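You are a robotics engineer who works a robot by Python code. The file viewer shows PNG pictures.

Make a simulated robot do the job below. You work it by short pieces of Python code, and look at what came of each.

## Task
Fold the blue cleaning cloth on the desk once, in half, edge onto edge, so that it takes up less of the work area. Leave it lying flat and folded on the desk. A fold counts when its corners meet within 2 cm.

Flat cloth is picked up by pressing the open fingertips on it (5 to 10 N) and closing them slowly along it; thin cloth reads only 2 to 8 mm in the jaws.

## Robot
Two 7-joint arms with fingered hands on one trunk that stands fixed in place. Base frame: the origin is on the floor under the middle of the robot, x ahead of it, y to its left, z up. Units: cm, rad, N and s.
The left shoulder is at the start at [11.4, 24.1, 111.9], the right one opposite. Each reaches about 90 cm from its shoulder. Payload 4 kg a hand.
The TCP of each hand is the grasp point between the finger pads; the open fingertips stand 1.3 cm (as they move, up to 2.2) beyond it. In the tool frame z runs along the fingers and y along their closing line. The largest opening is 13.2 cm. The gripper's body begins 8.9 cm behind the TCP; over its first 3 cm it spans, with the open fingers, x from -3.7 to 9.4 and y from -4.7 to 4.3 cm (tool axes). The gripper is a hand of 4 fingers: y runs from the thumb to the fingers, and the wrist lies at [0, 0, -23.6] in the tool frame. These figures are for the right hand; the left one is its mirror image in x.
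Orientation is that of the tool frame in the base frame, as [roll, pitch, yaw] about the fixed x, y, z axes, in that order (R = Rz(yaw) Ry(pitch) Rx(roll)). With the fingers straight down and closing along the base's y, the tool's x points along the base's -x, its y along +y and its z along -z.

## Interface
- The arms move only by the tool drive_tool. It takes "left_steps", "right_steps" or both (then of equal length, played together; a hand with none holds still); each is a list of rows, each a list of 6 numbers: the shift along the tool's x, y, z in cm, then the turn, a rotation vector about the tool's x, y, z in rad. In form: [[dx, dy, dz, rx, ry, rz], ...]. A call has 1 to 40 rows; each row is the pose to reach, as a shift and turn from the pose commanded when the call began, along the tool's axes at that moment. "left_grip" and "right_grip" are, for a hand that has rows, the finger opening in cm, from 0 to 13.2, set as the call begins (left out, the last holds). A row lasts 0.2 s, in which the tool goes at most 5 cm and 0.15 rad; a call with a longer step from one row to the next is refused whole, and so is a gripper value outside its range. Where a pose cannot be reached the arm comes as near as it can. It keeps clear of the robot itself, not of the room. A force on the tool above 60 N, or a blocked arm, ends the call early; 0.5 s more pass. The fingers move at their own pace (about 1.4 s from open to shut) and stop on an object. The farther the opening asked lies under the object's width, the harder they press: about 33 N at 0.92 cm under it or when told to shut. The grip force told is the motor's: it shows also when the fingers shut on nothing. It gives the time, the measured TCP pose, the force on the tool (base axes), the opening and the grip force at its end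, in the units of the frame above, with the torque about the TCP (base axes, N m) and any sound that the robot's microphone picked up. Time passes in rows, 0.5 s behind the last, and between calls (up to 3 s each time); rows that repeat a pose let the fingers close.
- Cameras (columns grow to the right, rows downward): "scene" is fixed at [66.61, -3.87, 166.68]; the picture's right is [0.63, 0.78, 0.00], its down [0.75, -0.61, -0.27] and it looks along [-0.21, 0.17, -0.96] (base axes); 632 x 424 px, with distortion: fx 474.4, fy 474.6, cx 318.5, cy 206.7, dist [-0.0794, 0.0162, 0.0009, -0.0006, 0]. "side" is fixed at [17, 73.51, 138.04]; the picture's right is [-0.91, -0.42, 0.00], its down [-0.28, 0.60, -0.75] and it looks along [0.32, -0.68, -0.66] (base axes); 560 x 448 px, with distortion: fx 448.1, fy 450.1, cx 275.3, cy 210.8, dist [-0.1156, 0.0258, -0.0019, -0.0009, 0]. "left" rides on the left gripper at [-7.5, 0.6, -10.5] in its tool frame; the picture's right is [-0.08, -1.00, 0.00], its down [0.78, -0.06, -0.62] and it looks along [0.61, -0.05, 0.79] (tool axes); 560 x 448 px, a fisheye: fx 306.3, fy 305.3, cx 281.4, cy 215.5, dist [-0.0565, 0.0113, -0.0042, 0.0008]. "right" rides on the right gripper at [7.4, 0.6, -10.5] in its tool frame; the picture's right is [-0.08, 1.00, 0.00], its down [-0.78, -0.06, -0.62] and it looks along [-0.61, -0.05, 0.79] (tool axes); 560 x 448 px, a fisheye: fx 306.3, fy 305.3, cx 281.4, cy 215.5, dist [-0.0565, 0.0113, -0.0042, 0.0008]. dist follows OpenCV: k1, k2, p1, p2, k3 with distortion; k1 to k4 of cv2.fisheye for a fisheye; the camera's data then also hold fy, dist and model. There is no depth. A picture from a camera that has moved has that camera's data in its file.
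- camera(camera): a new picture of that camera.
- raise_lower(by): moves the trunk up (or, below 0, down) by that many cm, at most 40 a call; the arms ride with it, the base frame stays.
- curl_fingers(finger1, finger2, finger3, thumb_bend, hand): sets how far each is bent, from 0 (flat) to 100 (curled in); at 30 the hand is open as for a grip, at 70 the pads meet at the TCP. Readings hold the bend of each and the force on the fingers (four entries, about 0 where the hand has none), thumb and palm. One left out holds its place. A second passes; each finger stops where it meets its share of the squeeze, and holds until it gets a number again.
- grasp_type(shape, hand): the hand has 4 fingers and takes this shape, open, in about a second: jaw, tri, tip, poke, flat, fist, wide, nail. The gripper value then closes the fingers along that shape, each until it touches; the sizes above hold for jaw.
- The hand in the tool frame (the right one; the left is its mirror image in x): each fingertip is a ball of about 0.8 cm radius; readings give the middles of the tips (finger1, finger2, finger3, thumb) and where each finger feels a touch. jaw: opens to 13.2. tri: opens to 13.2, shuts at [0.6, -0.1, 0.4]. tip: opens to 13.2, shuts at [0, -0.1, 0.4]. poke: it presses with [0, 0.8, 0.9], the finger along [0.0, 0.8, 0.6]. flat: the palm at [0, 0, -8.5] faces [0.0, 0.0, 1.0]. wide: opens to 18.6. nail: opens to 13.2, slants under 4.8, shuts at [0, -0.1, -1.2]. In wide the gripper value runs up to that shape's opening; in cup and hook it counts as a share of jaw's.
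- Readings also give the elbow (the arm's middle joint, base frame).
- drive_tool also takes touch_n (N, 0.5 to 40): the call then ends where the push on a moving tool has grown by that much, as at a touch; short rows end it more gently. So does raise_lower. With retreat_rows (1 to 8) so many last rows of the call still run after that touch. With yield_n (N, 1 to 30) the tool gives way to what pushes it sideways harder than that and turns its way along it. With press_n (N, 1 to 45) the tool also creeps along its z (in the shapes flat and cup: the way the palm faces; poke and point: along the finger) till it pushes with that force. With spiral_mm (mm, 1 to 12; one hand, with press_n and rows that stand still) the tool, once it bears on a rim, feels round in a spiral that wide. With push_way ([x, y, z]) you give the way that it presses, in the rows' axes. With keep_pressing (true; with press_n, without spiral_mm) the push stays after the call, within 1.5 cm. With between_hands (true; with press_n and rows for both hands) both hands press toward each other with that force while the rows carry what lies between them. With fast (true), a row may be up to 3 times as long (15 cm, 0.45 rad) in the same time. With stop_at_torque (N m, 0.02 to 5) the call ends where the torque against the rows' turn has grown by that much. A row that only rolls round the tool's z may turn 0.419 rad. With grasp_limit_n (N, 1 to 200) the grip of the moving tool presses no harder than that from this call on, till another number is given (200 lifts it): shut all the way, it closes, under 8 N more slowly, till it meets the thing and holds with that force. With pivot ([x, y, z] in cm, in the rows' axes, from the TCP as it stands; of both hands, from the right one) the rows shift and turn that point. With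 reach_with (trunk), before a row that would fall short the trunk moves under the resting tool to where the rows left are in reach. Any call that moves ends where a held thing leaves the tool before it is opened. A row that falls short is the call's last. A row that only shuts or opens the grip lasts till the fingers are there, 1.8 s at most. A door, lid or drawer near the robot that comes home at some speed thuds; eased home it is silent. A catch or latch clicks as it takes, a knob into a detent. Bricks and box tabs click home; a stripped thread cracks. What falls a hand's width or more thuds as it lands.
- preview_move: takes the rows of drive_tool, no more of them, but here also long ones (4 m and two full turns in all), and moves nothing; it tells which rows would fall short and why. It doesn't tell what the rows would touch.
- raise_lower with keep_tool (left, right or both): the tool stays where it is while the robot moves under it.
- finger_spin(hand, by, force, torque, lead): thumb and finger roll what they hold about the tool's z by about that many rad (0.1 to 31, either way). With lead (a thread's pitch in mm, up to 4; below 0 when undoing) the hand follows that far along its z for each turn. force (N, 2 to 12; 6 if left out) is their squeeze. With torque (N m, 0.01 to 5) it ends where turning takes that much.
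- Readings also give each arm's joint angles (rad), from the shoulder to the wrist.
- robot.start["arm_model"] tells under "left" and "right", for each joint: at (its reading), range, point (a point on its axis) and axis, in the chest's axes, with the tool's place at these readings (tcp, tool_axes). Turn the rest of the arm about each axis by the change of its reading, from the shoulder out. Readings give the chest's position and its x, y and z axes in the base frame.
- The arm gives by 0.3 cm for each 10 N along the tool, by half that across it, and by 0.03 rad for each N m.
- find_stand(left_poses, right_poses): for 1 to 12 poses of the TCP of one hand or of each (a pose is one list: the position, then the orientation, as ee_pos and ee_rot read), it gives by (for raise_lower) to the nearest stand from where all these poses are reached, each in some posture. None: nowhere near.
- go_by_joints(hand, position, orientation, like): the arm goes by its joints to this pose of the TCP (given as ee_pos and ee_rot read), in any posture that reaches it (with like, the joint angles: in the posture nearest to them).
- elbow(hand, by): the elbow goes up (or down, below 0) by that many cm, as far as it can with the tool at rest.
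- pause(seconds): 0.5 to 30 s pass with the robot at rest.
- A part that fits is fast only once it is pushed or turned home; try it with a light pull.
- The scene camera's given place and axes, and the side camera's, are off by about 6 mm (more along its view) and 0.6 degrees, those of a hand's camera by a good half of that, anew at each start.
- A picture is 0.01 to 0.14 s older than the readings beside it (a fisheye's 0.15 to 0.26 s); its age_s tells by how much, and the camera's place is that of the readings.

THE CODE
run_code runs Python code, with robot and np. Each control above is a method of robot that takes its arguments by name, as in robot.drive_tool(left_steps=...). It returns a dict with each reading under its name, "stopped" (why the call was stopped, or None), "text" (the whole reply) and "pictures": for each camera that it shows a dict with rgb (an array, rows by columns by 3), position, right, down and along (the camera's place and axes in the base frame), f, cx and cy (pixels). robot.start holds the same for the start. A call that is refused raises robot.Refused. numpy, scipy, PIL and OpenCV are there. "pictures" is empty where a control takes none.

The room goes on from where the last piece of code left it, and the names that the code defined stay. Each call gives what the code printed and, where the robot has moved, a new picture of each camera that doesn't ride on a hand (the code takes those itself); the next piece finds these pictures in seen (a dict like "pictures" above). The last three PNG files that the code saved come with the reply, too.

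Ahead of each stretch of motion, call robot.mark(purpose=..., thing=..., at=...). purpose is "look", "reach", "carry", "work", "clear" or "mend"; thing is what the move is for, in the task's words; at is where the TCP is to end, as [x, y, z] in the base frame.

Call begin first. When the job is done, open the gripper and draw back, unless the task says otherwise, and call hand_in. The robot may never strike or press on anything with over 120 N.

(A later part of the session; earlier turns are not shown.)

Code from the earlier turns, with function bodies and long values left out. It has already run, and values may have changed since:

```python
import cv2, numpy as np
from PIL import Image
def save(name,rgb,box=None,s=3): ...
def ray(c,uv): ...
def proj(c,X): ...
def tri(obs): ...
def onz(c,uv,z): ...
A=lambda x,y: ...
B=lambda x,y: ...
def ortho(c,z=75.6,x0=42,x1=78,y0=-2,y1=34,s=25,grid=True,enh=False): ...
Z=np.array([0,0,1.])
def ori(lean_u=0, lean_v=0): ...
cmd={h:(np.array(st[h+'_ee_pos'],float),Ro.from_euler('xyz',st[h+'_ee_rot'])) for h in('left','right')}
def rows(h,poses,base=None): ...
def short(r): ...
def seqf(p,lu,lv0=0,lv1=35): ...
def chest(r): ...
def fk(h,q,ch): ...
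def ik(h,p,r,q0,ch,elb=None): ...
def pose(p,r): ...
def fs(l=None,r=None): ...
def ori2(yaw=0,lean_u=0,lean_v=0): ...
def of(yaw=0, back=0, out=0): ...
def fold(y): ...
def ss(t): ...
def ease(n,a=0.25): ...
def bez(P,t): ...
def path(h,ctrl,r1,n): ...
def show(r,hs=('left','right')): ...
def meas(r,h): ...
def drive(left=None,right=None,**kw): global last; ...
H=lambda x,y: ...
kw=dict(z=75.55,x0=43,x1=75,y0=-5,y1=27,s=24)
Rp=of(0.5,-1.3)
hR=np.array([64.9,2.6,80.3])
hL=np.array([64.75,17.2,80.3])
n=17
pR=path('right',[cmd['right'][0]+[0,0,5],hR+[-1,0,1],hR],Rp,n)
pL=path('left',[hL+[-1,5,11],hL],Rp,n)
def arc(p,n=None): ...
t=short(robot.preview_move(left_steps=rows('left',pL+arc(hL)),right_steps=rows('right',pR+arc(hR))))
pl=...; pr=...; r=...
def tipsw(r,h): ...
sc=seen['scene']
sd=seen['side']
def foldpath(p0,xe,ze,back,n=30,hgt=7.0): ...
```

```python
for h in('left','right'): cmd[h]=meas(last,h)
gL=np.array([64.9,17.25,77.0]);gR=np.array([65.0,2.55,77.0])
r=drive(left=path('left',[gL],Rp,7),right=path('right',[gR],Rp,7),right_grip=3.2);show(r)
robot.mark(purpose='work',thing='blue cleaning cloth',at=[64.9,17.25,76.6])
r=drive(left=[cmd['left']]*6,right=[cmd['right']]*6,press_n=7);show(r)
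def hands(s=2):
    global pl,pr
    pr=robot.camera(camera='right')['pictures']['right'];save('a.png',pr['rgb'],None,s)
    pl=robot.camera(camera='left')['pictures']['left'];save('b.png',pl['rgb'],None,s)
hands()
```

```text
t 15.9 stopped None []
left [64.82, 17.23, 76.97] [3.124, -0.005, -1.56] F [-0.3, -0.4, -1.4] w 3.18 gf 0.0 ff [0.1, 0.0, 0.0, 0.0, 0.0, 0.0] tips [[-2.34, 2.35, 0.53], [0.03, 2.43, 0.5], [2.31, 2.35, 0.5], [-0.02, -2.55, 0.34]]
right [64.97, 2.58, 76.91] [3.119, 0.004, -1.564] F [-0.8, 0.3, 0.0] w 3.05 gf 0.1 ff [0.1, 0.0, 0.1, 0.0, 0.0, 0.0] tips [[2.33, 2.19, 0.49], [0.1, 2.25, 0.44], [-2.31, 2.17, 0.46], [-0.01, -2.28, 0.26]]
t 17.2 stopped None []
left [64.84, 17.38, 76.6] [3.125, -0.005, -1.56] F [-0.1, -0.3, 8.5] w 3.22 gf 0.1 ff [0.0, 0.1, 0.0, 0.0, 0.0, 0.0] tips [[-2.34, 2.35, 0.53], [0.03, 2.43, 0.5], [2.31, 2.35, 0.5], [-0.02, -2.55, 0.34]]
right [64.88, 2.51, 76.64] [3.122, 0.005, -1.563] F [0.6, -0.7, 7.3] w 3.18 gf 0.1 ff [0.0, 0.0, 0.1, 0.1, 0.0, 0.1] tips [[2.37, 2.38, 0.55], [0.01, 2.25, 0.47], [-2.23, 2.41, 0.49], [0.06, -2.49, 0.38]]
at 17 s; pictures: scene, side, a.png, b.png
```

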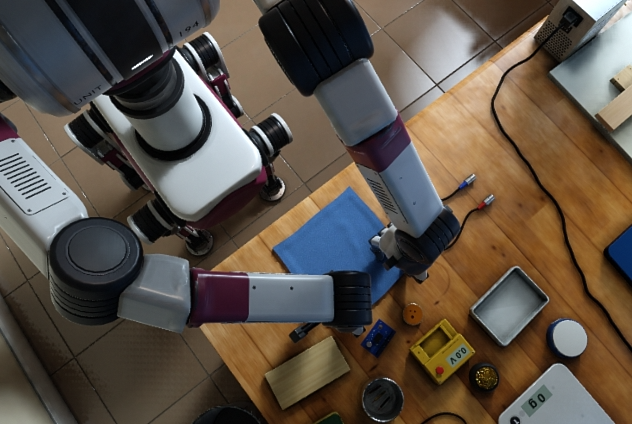

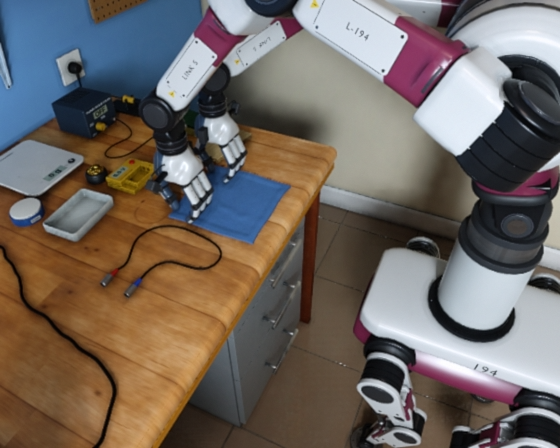

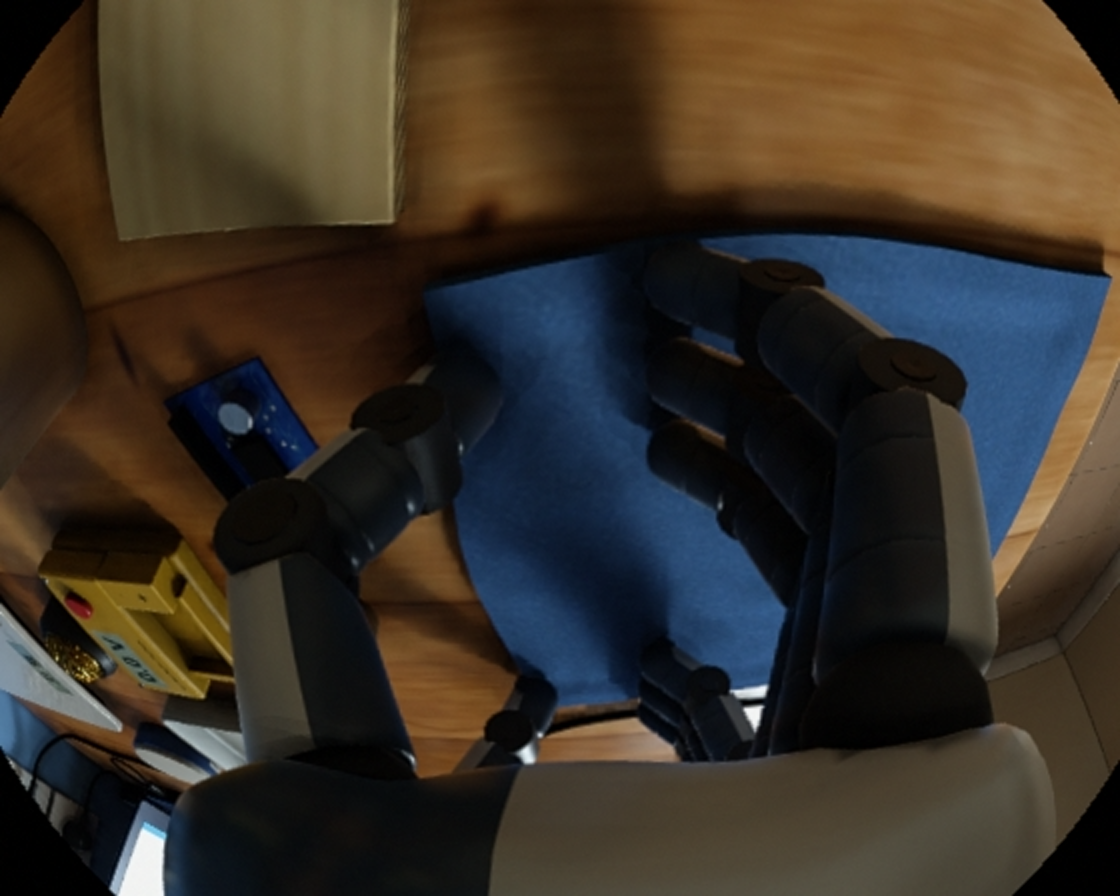

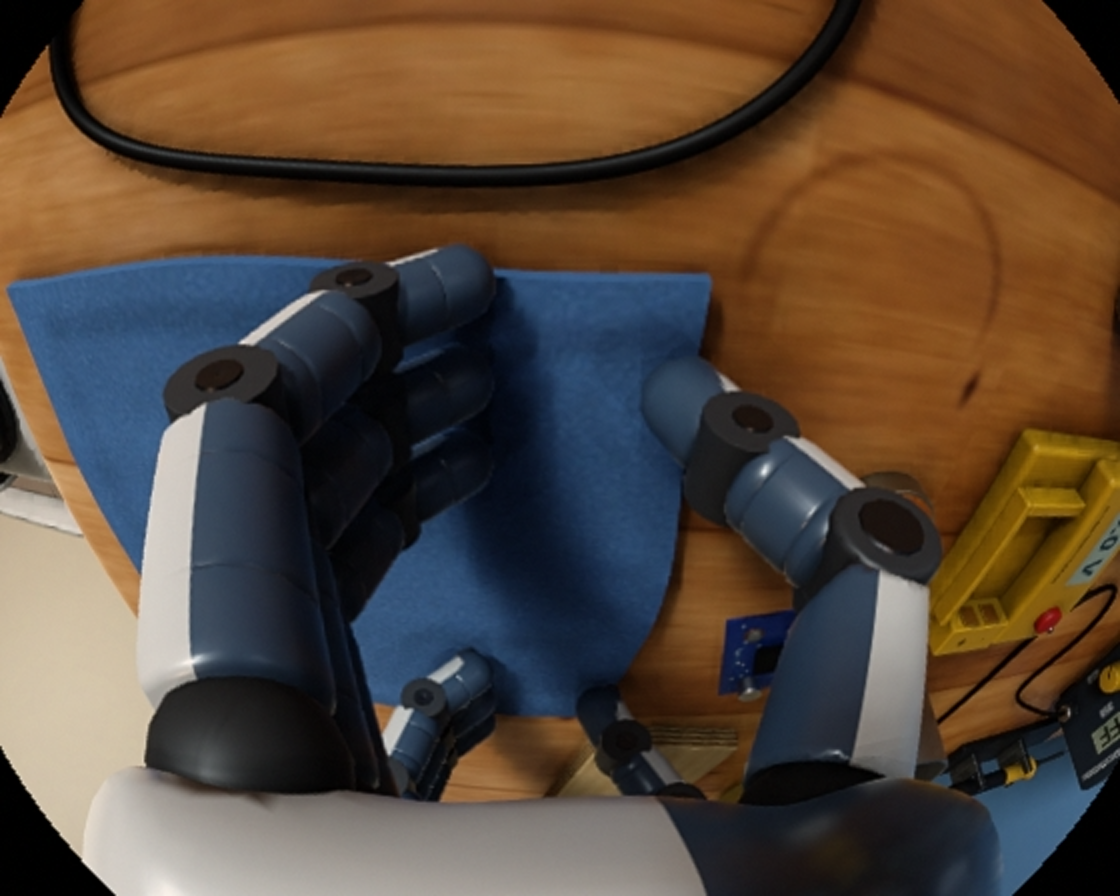

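```python
r=drive(left=[cmd['left']]*9,right=[cmd['right']]*9,press_n=7,left_grip=0,right_grip=0,grasp_limit_n=7.5);show(r)
hands()
save('c.png',robot.camera(camera='side')['pictures']['side']['rgb'],(130,130,310,260),6)
```

```text
t 19.5 stopped None []
left [64.89, 17.4, 76.69] [3.124, -0.005, -1.562] F [-2.7, -2.1, 9.3] w 0.01 gf 7.3 ff [0.1, 0.0, 0.0, 0.1, 0.0, 0.0] tips [[-2.25, 0.02, 0.64], [-0.06, 0.5, 0.59], [2.22, 0.23, 0.64], [-0.04, -1.53, 0.4]]
right [64.79, 2.56, 76.76] [3.12, 0.005, -1.561] F [-0.6, 0.8, 7.2] w 0.0 gf 7.7 ff [0.0, 0.0, 0.0, 0.0, 0.1, 0.0] tips [[2.22, 0.37, 0.5], [0.0, 0.68, 0.61], [-2.29, 0.17, 0.46], [0.02, -1.4, 0.39]]
at 20 s; pictures: scene, side, a.png, b.png, c.png
```

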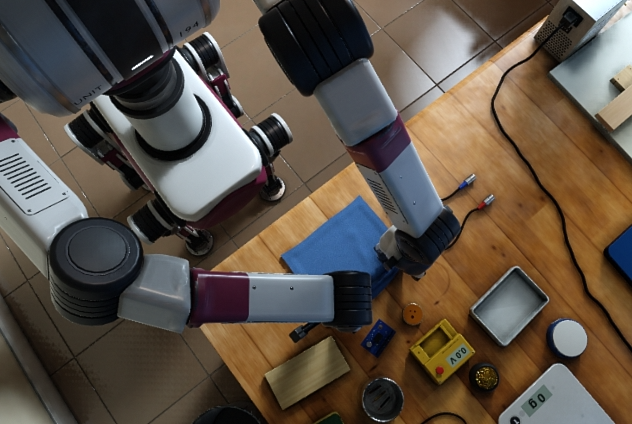

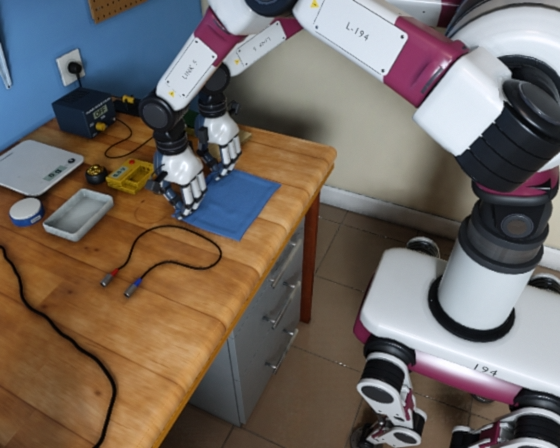

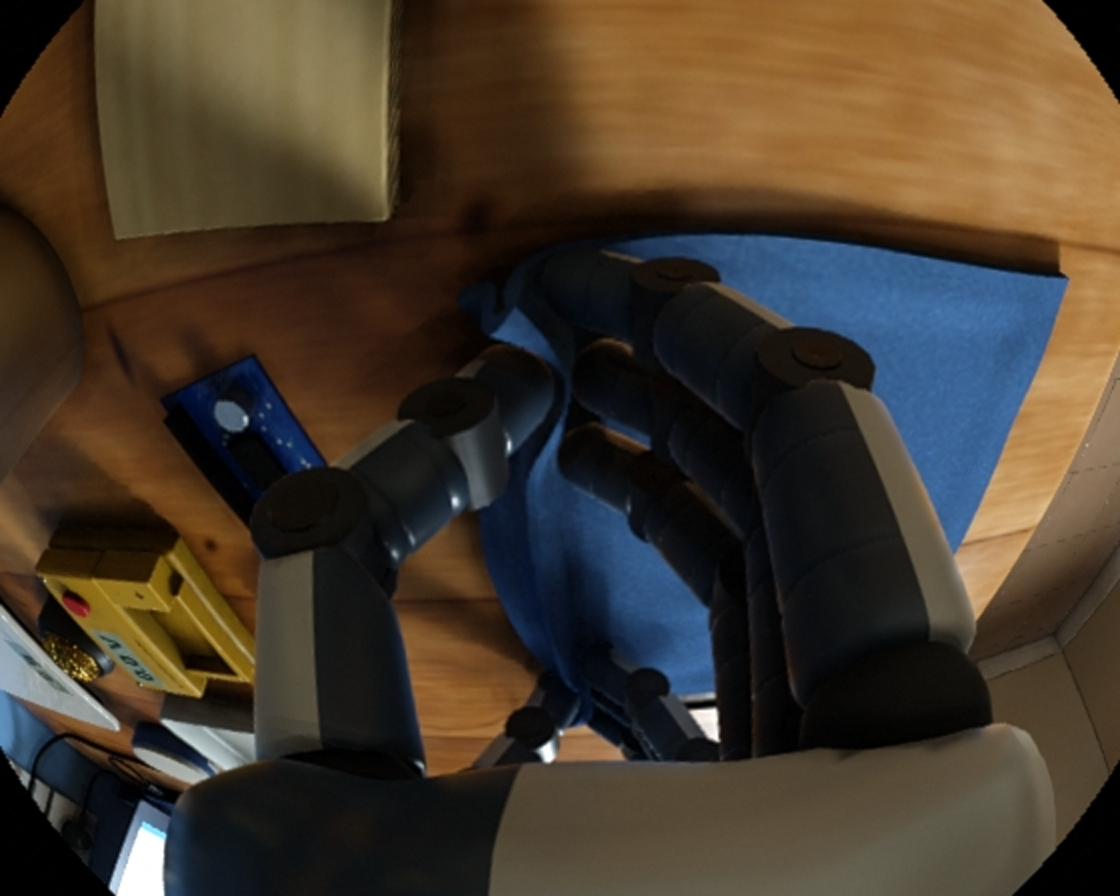

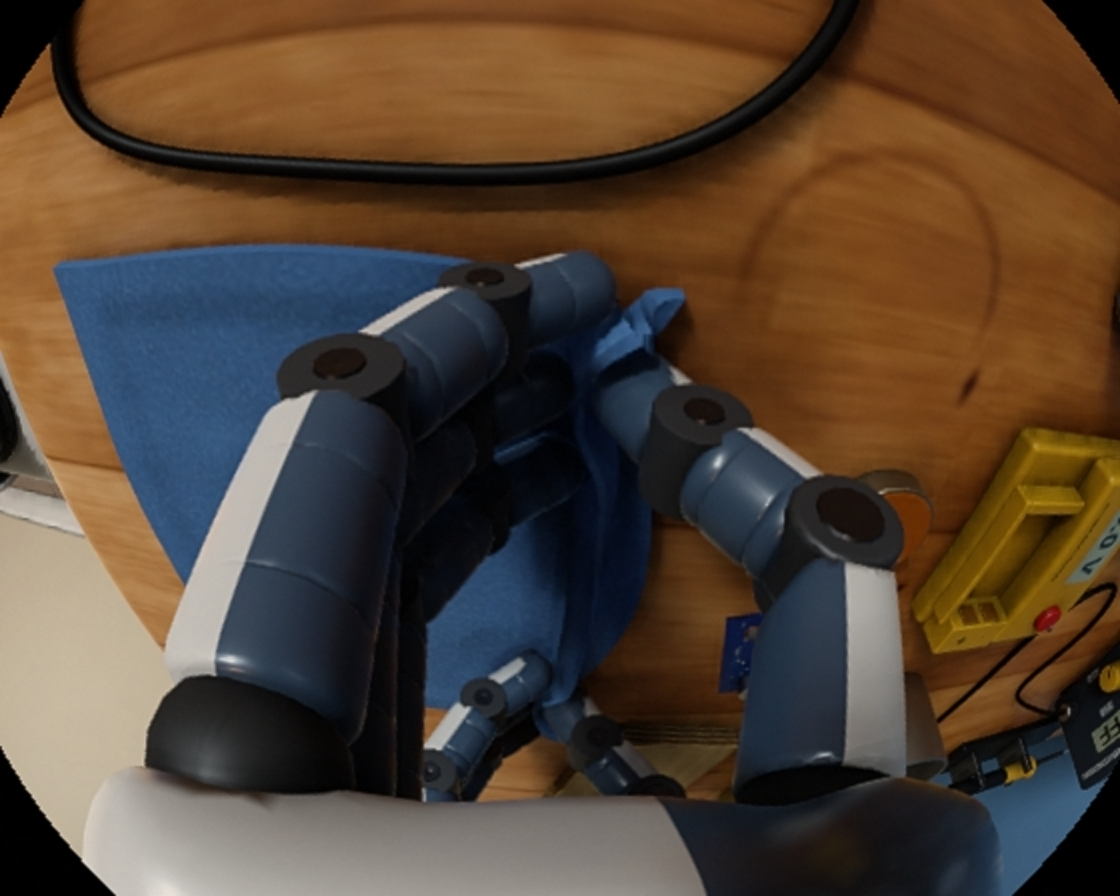

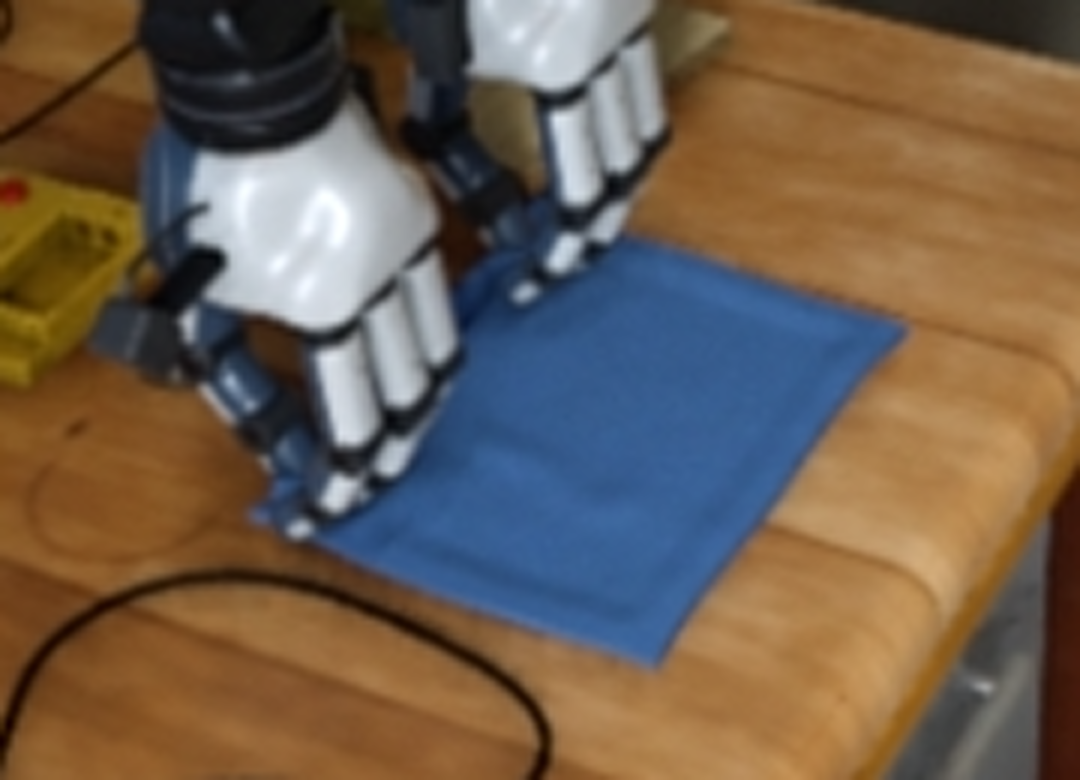

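```python
sc=seen['scene'];sd=seen['side']
Cc=lambda x,y:(130+(x+.5)/6-.5,130+(y+.5)/6-.5)
print('side NL',onz(sd,Cc(659,667),75.55).round(2),'NR',onz(sd,Cc(908,325),75.55).round(2))
print('l NL',onz(pl,H(55,266),75.55).round(2),'r NR',onz(pr,H(1068,279),75.55).round(2))
s0={h:cmd[h][0].copy() for h in cmd}
def fp(h,t,xe=53.8,ze=77.8,back=32,hgt=5.4):
    p0=s0[h];a=np.pi*t
    x=(p0[0]+xe)/2+(p0[0]-xe)/2*np.cos(a);z=p0[2]+(ze-p0[2])*t+hgt*np.sin(a)
    return (np.array([x,p0[1],z]),of(0.5,-1.3+(back+1.3)*t))
ts=0.5*ease(13)
robot.mark(purpose='work',thing='blue cleaning cloth',at=[53.8,17.3,77.8])
r=drive(left=[fp('left',t) for t in ts],right=[fp('right',t) for t in ts]);show(r)
hands()
save('c.png',robot.camera(camera='side')['pictures']['side']['rgb'],(130,130,310,260),6)
```

```text
side NL [49.97 19.67 75.55] NR [50.14 -0.45 75.55]
l NL [50.65 20.11 75.55] r NR [50.59 -0.09 75.55]
t 22.9 stopped None []
left [59.46, 17.35, 82.33] [-2.879, 0.001, -1.568] F [0.7, -2.3, -0.1] w 0.01 gf 7.7 ff [0.0, 0.1, 0.0, 0.0, 0.1, 0.0] tips [[-2.29, -0.32, 0.38], [0.01, 0.59, 0.59], [2.27, 0.0, 0.5], [0.04, -1.32, 0.35]]
right [59.42, 2.64, 82.25] [-2.878, -0.006, -1.565] F [0.8, 2.7, 0.1] w 0.0 gf 7.2 ff [0.0, 0.1, 0.0, 0.1, 0.0, 0.1] tips [[2.25, 0.0, 0.39], [0.0, 0.68, 0.61], [-2.24, -0.03, 0.5], [0.01, -1.13, 0.4]]
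at 23 s; pictures: scene, side, a.png, b.png, c.png
```

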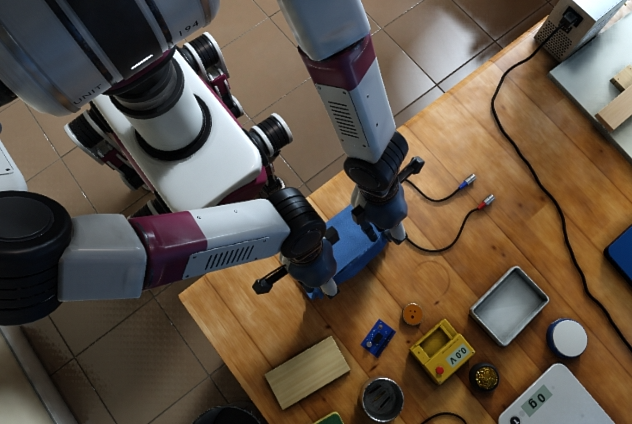

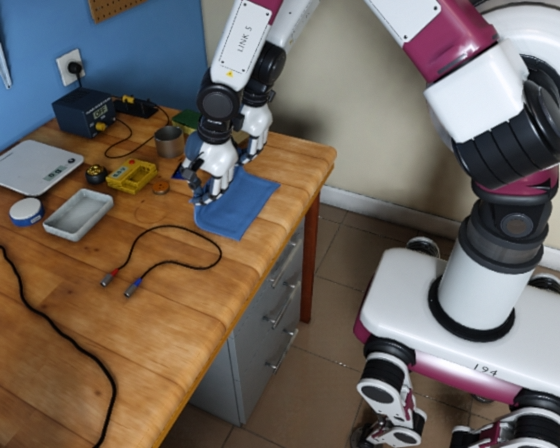

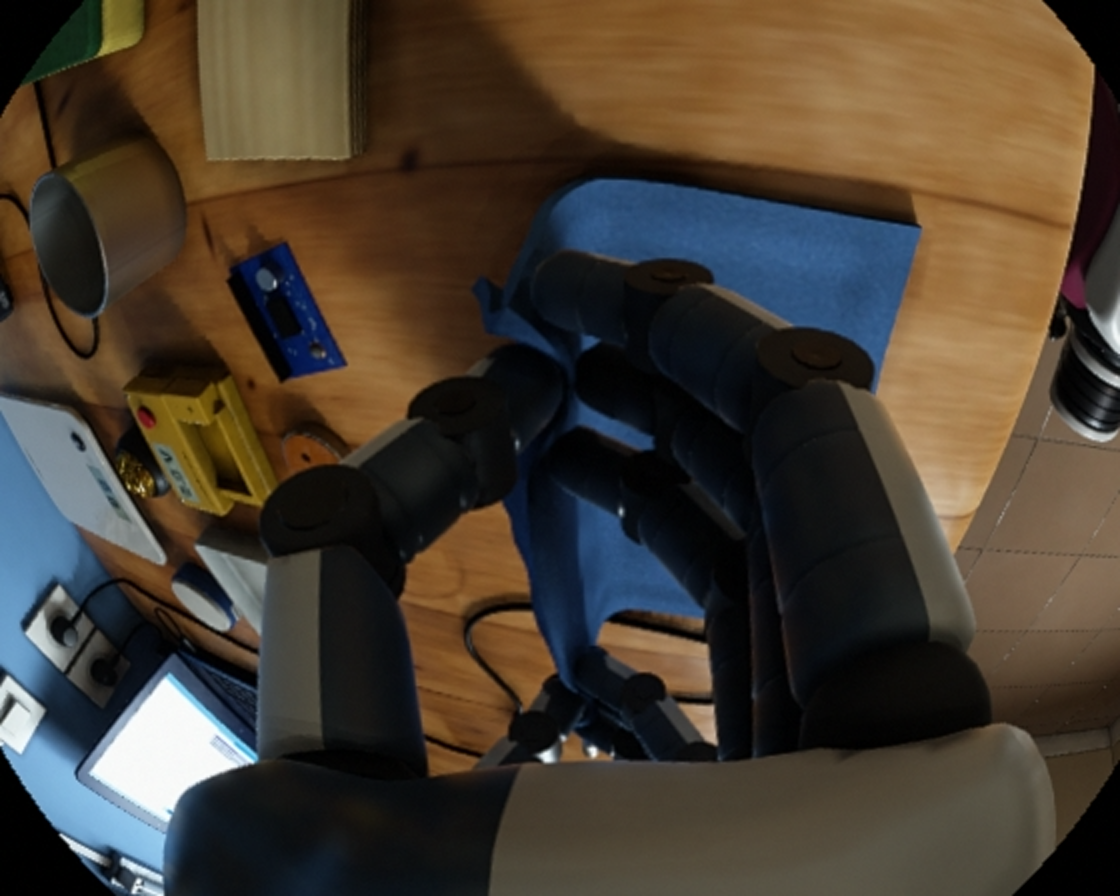

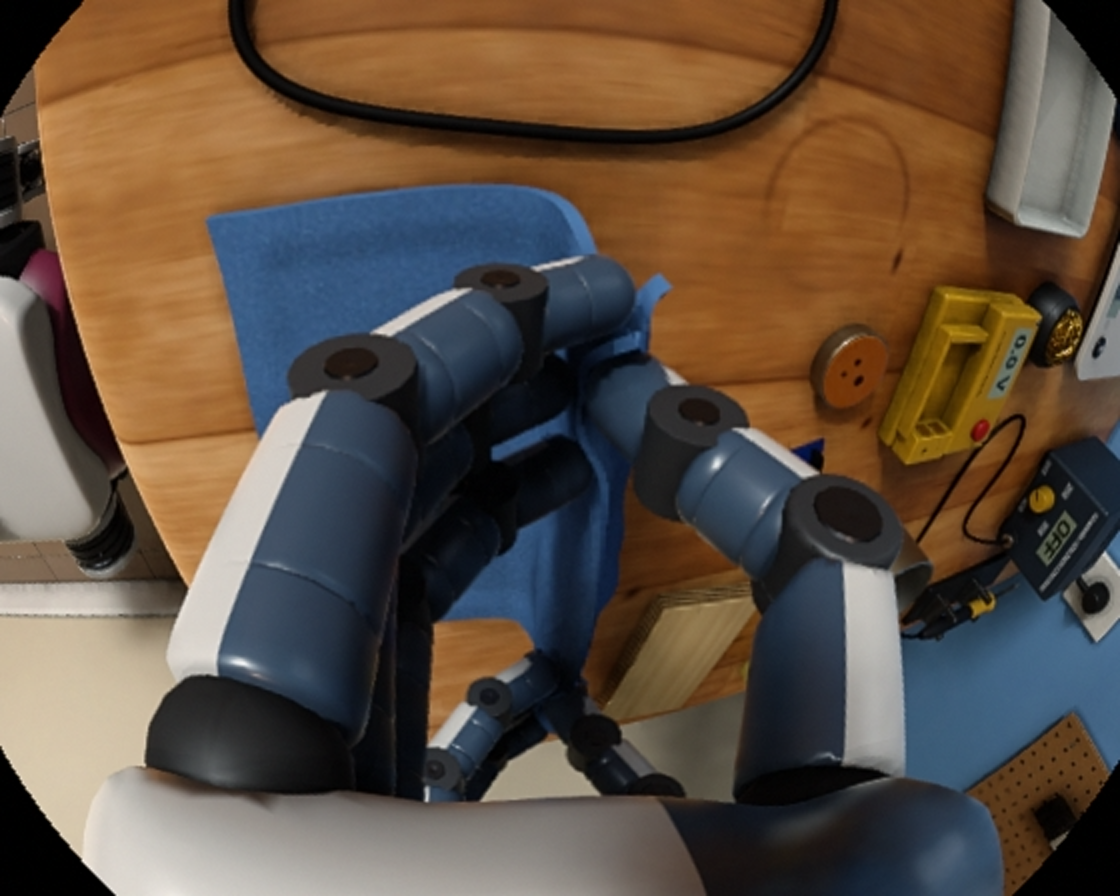

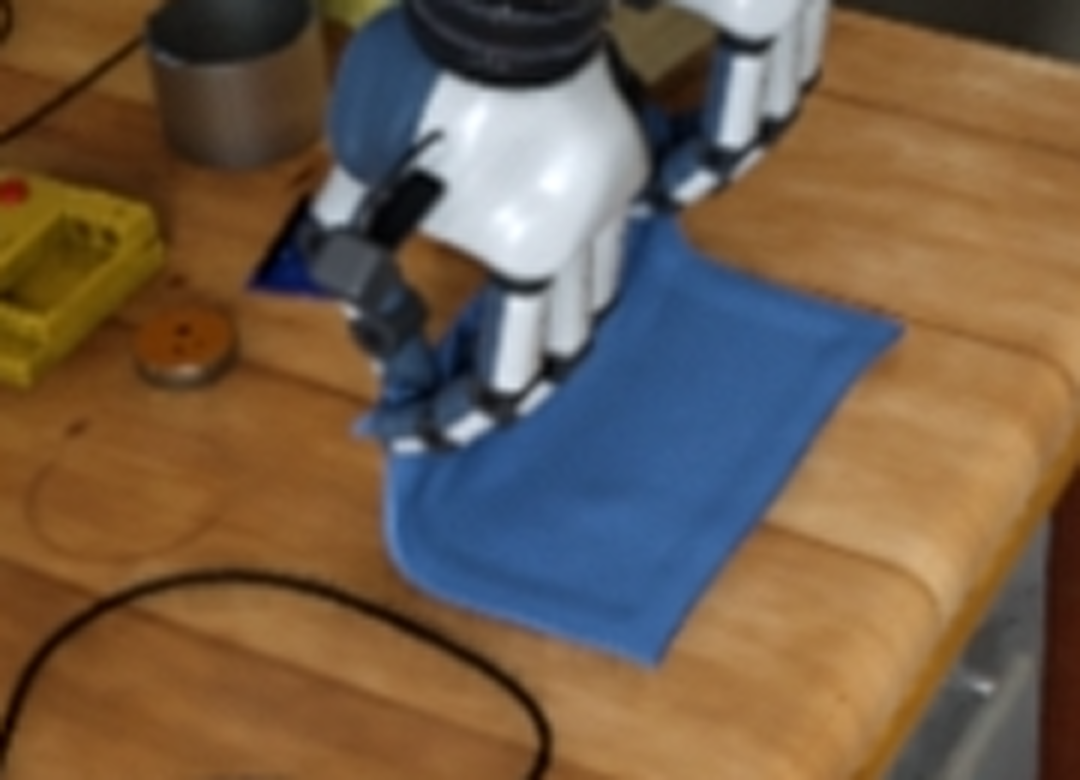

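```python
pL_,RL_=meas(last,'left')
def intool(c,uv,xt,p,R_):
    o,d=ray(c,uv);o=R_.inv().apply(o-p);d=R_.inv().apply(d);return o+d*(xt-o[0])/d[0]
for nm,uv,xt in(('tip',(600,292),-2.3),('DIP',(499,279),-3.3),('PIP',(352,363),-3.4),('corner',(665,280),-2.5)):
    q=intool(pl,H(*uv),xt,pL_,RL_);print(nm,q.round(2),[ (b,round(float(of(0,b).apply(q)[2]),2)) for b in(20,25,32,40)])
sd=robot.camera(camera='side')['pictures']['side'];sc=seen['scene']
print('FL corner',tri([(pl,H(666,280)),(sd,Cc(355,431))]))
print('NL',tri([(pl,H(207,218)),(sd,Cc(658,667))]),'NR',tri([(pr,H(921,229)),(sd,Cc(906,326))]))
# left side edge, taken in the plane y=19.7
e=[]
for xy in[(658,667),(540,632),(450,603),(412,582),(390,545),(385,500),(388,460)]:
    o,d=ray(sd,Cc(*xy));e.append(o+d*(19.75-o[1])/d[1])
e=np.array(e);print(e.round(2),np.cumsum(np.linalg.norm(np.diff(e,axis=0),axis=1)))
print(tipsw(last,'left').round(2))
save('a.png',pl['rgb'],(240,90,380,250),7);save('b.png',np.clip(pr['rgb']*1.8,0,255).astype(np.uint8),(200,90,340,250),7)
```

```text
tip [-2.3  -0.55  0.65] [(20, -0.43), (25, -0.36), (32, -0.26), (40, -0.15)]
DIP [-3.3   1.32 -1.27] [(20, 0.74), (25, 0.6), (32, 0.38), (40, 0.13)]
PIP [-3.4   2.93 -4.24] [(20, 2.98), (25, 2.6), (32, 2.04), (40, 1.36)]
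corner [-2.5  -1.92  1.13] [(20, -0.4), (25, -0.21), (32, 0.06), (40, 0.37)]
FL corner (array([61.31822262, 19.7169953 , 81.70149857]), [0.34, 0.34])
NL (array([50.27103094, 19.71850292, 75.21156502]), [0.29, 0.29]) NR (array([50.42719228, -0.14007852, 75.55658188]), [0.32, 0.32])
[[49.96 19.75 75.62]
 [54.47 19.75 75.36]
 [58.02 19.75 75.25]
 [59.5  19.75 75.64]
 [60.18 19.75 77.07]
 [60.09 19.75 79.12]
 [59.71 19.75 81.  ]] [ 4.51871497  8.06967043  9.59212589 11.1790531  13.23237545 15.15295273]
[[59.86 19.64 82.05]
 [59.04 17.34 81.61]
 [59.6  15.08 81.84]
 [60.83 17.31 82.33]]
at 23 s; pictures: a.png, b.png
```

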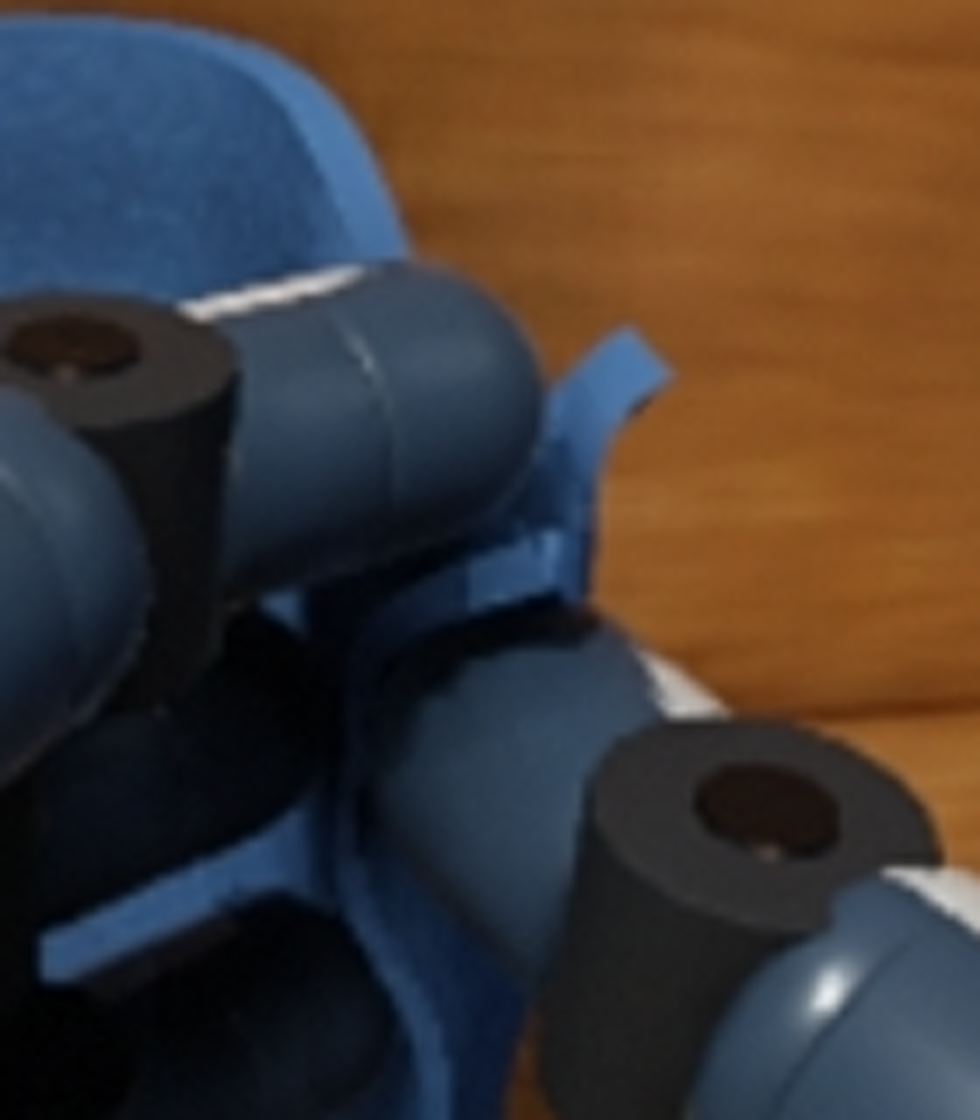

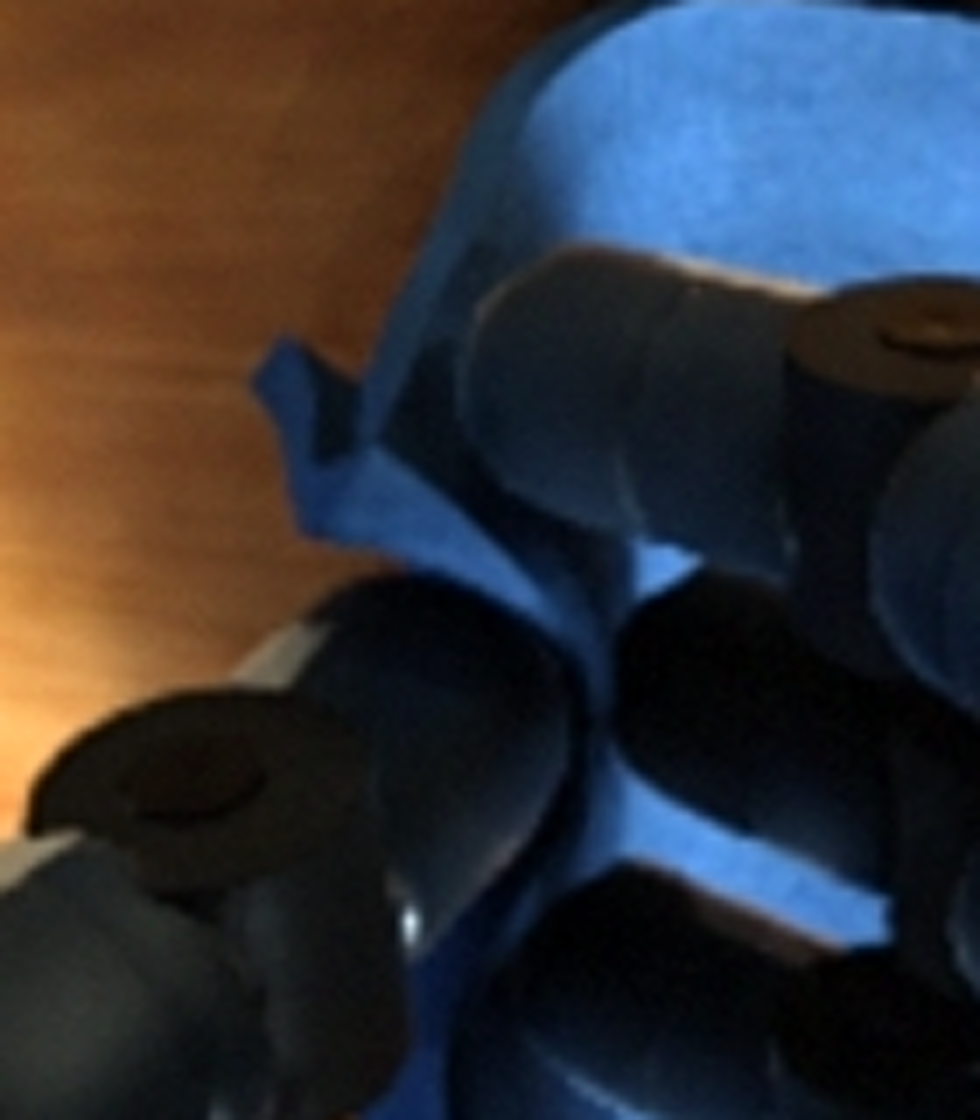

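```python
def fp2(h,t,xe,ze,back,dy):
    p0=mid[h];a=np.pi/2*t
    x=p0[0]+(xe-p0[0])*np.sin(a);z=ze+(p0[2]-ze)*np.cos(a)
    return (np.array([x,p0[1]+dy*t,z]),of(0.5,15.35+(back-15.35)*t))
mid={h:meas(last,h)[0] for h in cmd}
for h in cmd: cmd[h]=meas(last,h)
a=[fp2('left',t,53.2,78.2,35,-0.25) for t in ease(13)];c=[fp2('right',t,53.3,78.2,35,-0.15) for t in ease(13)]
t=short(robot.preview_move(left_steps=rows('left',a),right_steps=rows('right',c)));print(t)
if t.startswith('every'):
    robot.mark(purpose='work',thing='blue cleaning cloth',at=[53.2,17.1,78.2])
    r=drive(left=a,right=c);show(r)
    hands()
    save('c.png',robot.camera(camera='side')['pictures']['side']['rgb'],(130,130,310,260),6)
```

```text
every row is in reach
t 26.1 stopped None []
left [53.1, 17.1, 78.27] [-2.529, -0.002, -1.561] F [0.6, -0.9, 0.3] w 0.01 gf 7.0 ff [0.0, 0.0, 0.0, 0.0, 0.0, 0.1] tips [[-2.29, -0.34, 0.43], [0.01, 0.59, 0.59], [2.31, -0.08, 0.44], [0.04, -1.32, 0.35]]
right [53.13, 2.57, 78.16] [-2.534, 0.003, -1.563] F [0.1, 0.3, -0.2] w 0.0 gf 7.1 ff [0.1, 0.0, 0.1, 0.0, 0.0, 0.1] tips [[2.25, 0.0, 0.39], [0.0, 0.68, 0.61], [-2.31, -0.13, 0.47], [0.01, -1.13, 0.4]]
at 26 s; pictures: scene, side, a.png, b.png, c.png
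```

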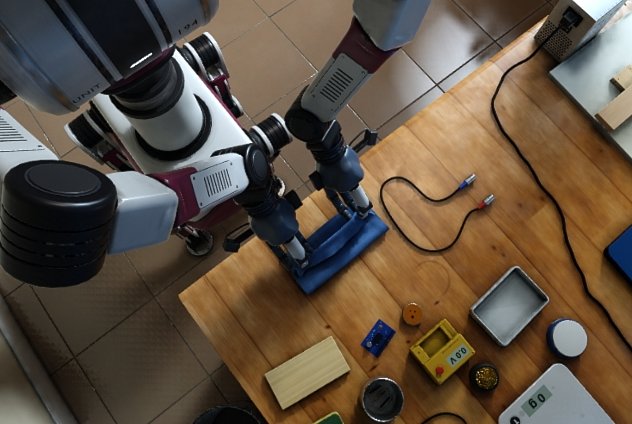

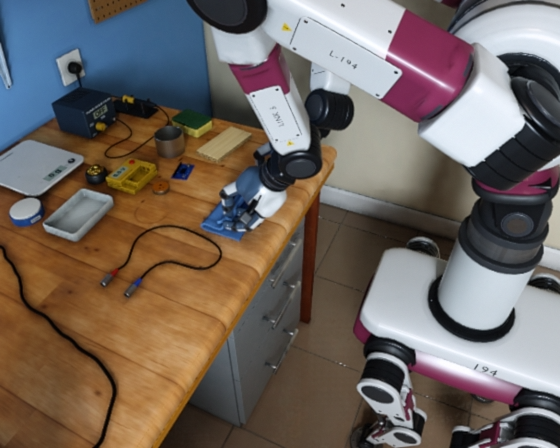

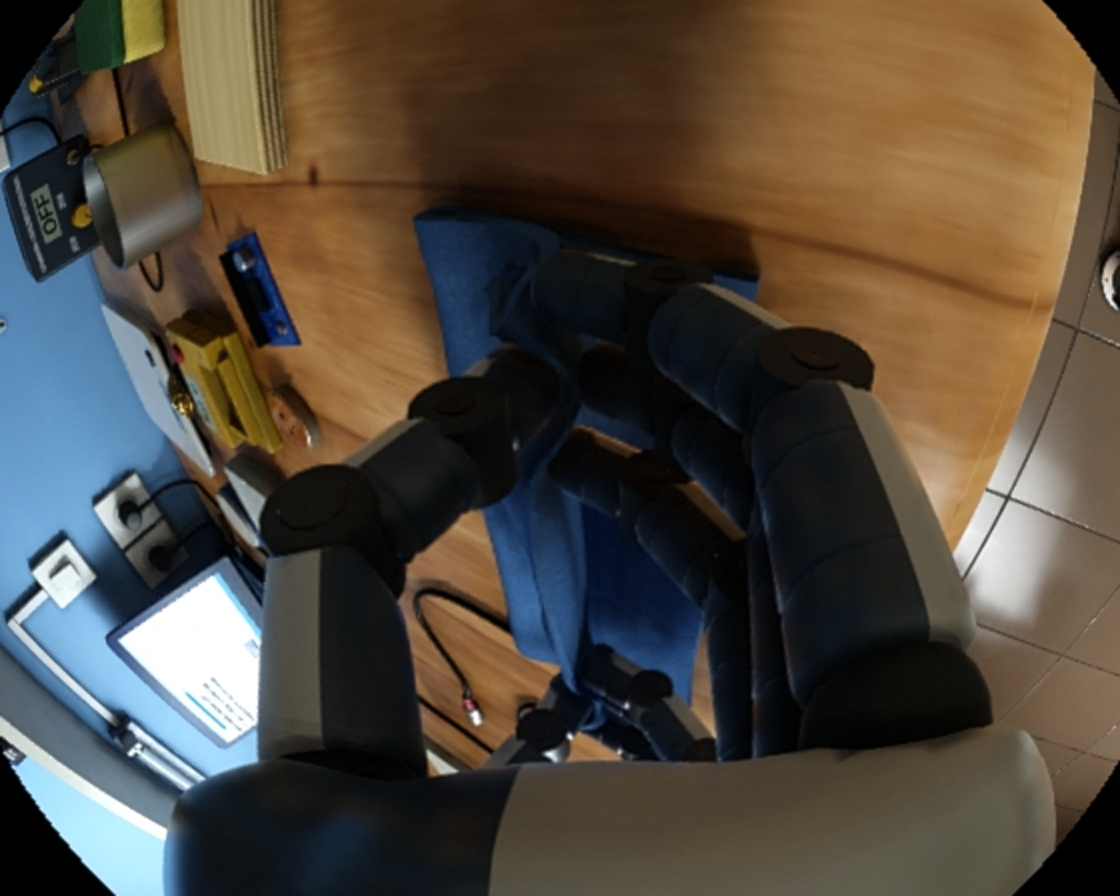

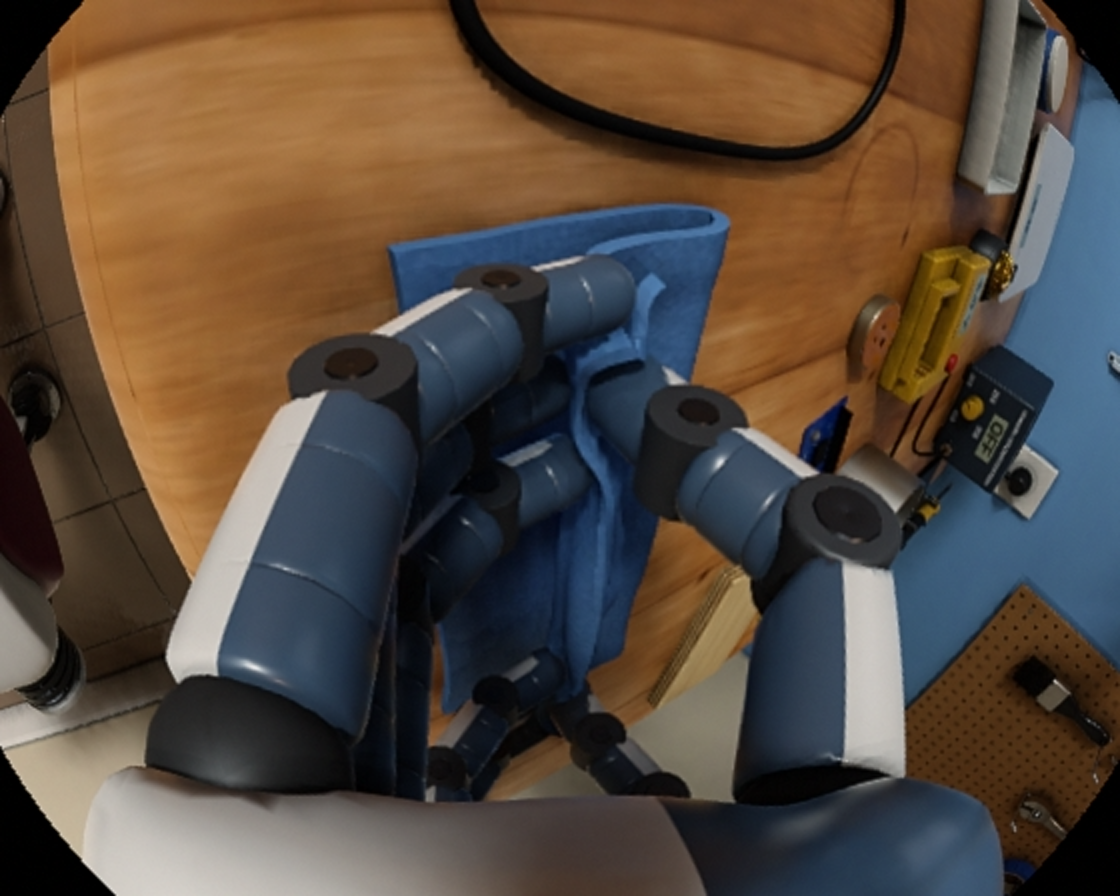

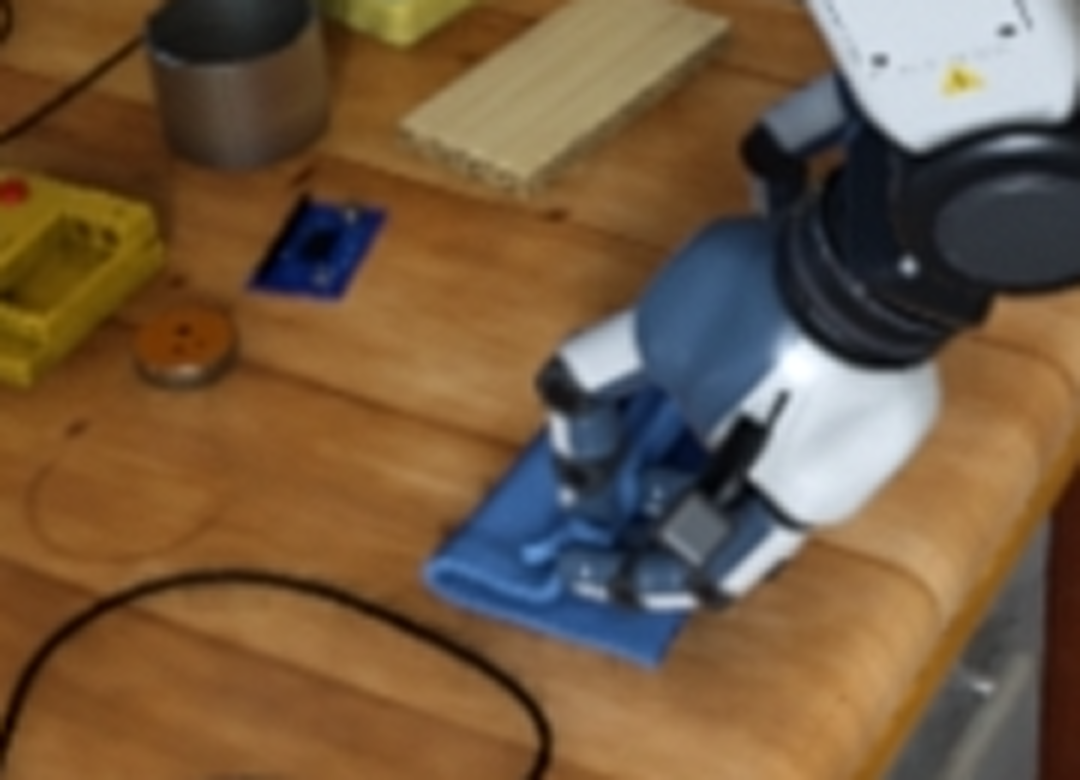

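```python
sc=seen['scene'];sd=seen['side']
print('fold L',tri([(pl,H(729,222)),(sd,Cc(423,575))]),onz(pl,H(729,222),76.1).round(2))
print('fold R',onz(pr,H(415,219),76.1).round(2))
print('NL',onz(pl,H(389,246),75.5).round(2),onz(sd,Cc(658,667),75.5).round(2),'NR',onz(pr,H(760,275),75.5).round(2))
Image.fromarray(ortho(sc,z=76,x0=43,x1=68,y0=-5,y1=25,s=36)).save('a.png')
```

```text
fold L (array([58.45701227, 20.41850386, 77.05055798]), [0.08, 0.08]) [59.81 19.91 76.1 ]
fold R [59.44 -0.22 76.1 ]
NL [50.3  20.28 75.5 ] [50.03 19.65 75.5 ] NR [50.13 -0.08 75.5 ]
at 26 s; pictures: a.png
```

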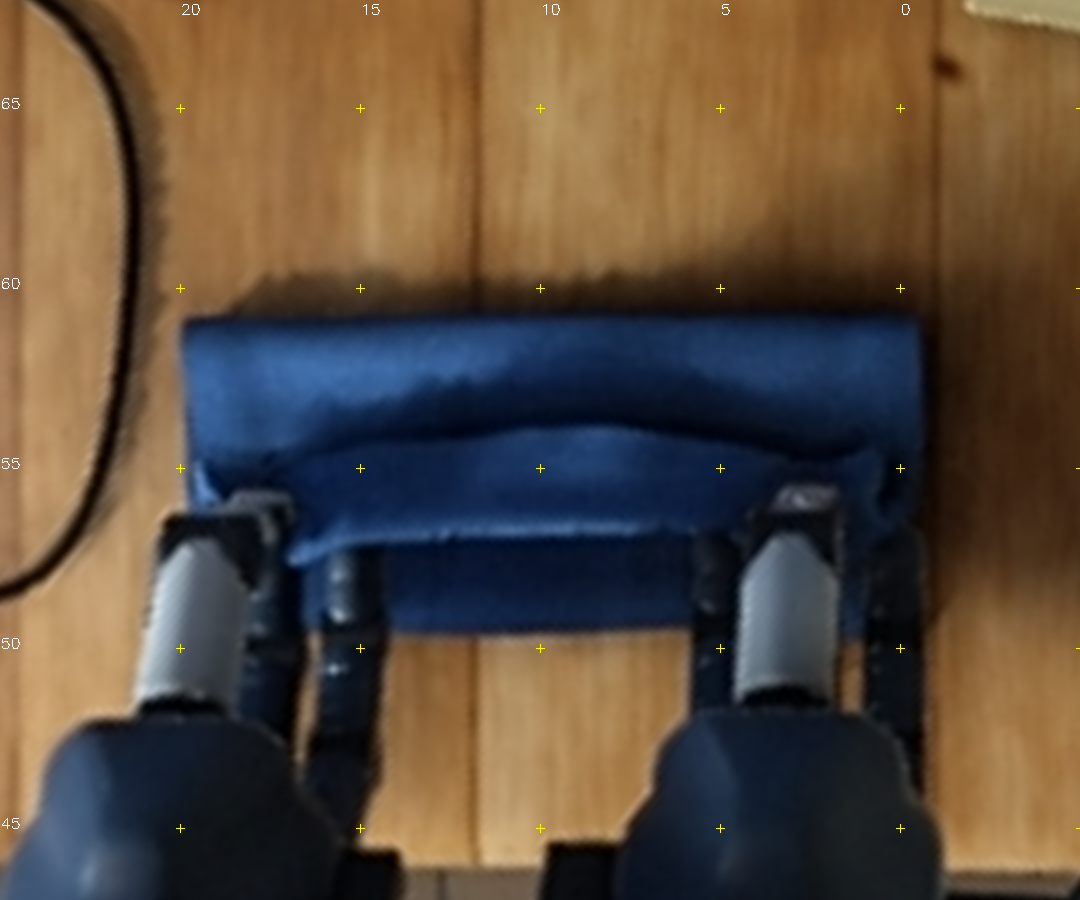

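```python
for h in cmd: cmd[h]=meas(last,h)
robot.mark(purpose='clear',thing='blue cleaning cloth',at=[53.0,17.1,78.7])
a={h:[(cmd[h][0]+np.array([-0.1,0,0.45])*t,cmd[h][1]) for t in(0.5,1,1)] for h in cmd}
r=drive(left=a['left'],right=a['right'],left_grip=3.6,right_grip=3.6);show(r)
hands()
Image.fromarray(ortho(robot.camera(camera='scene')['pictures']['scene'],z=76,x0=43,x1=68,y0=-5,y1=25,s=36)).save('c.png')
```

```text
t 27.1 stopped None []
left [53.07, 17.02, 78.7] [-2.529, -0.002, -1.561] F [0.5, -0.6, 0.4] w 3.7 gf 0.0 ff [0.0, 0.0, 0.1, 0.1, 0.0, 0.0] tips [[-2.3, 2.63, 0.46], [0.02, 2.58, 0.49], [2.29, 2.63, 0.49], [-0.01, -2.84, 0.26]]
right [53.27, 2.52, 78.51] [-2.534, 0.003, -1.563] F [-0.1, 0.2, -0.2] w 3.51 gf 0.1 ff [0.0, 0.1, 0.0, 0.0, 0.0, 0.0] tips [[2.26, 2.57, 0.42], [0.04, 2.65, 0.42], [-2.33, 2.6, 0.54], [-0.06, -2.65, 0.42]]
at 27 s; pictures: scene, side, a.png, b.png, c.png
```

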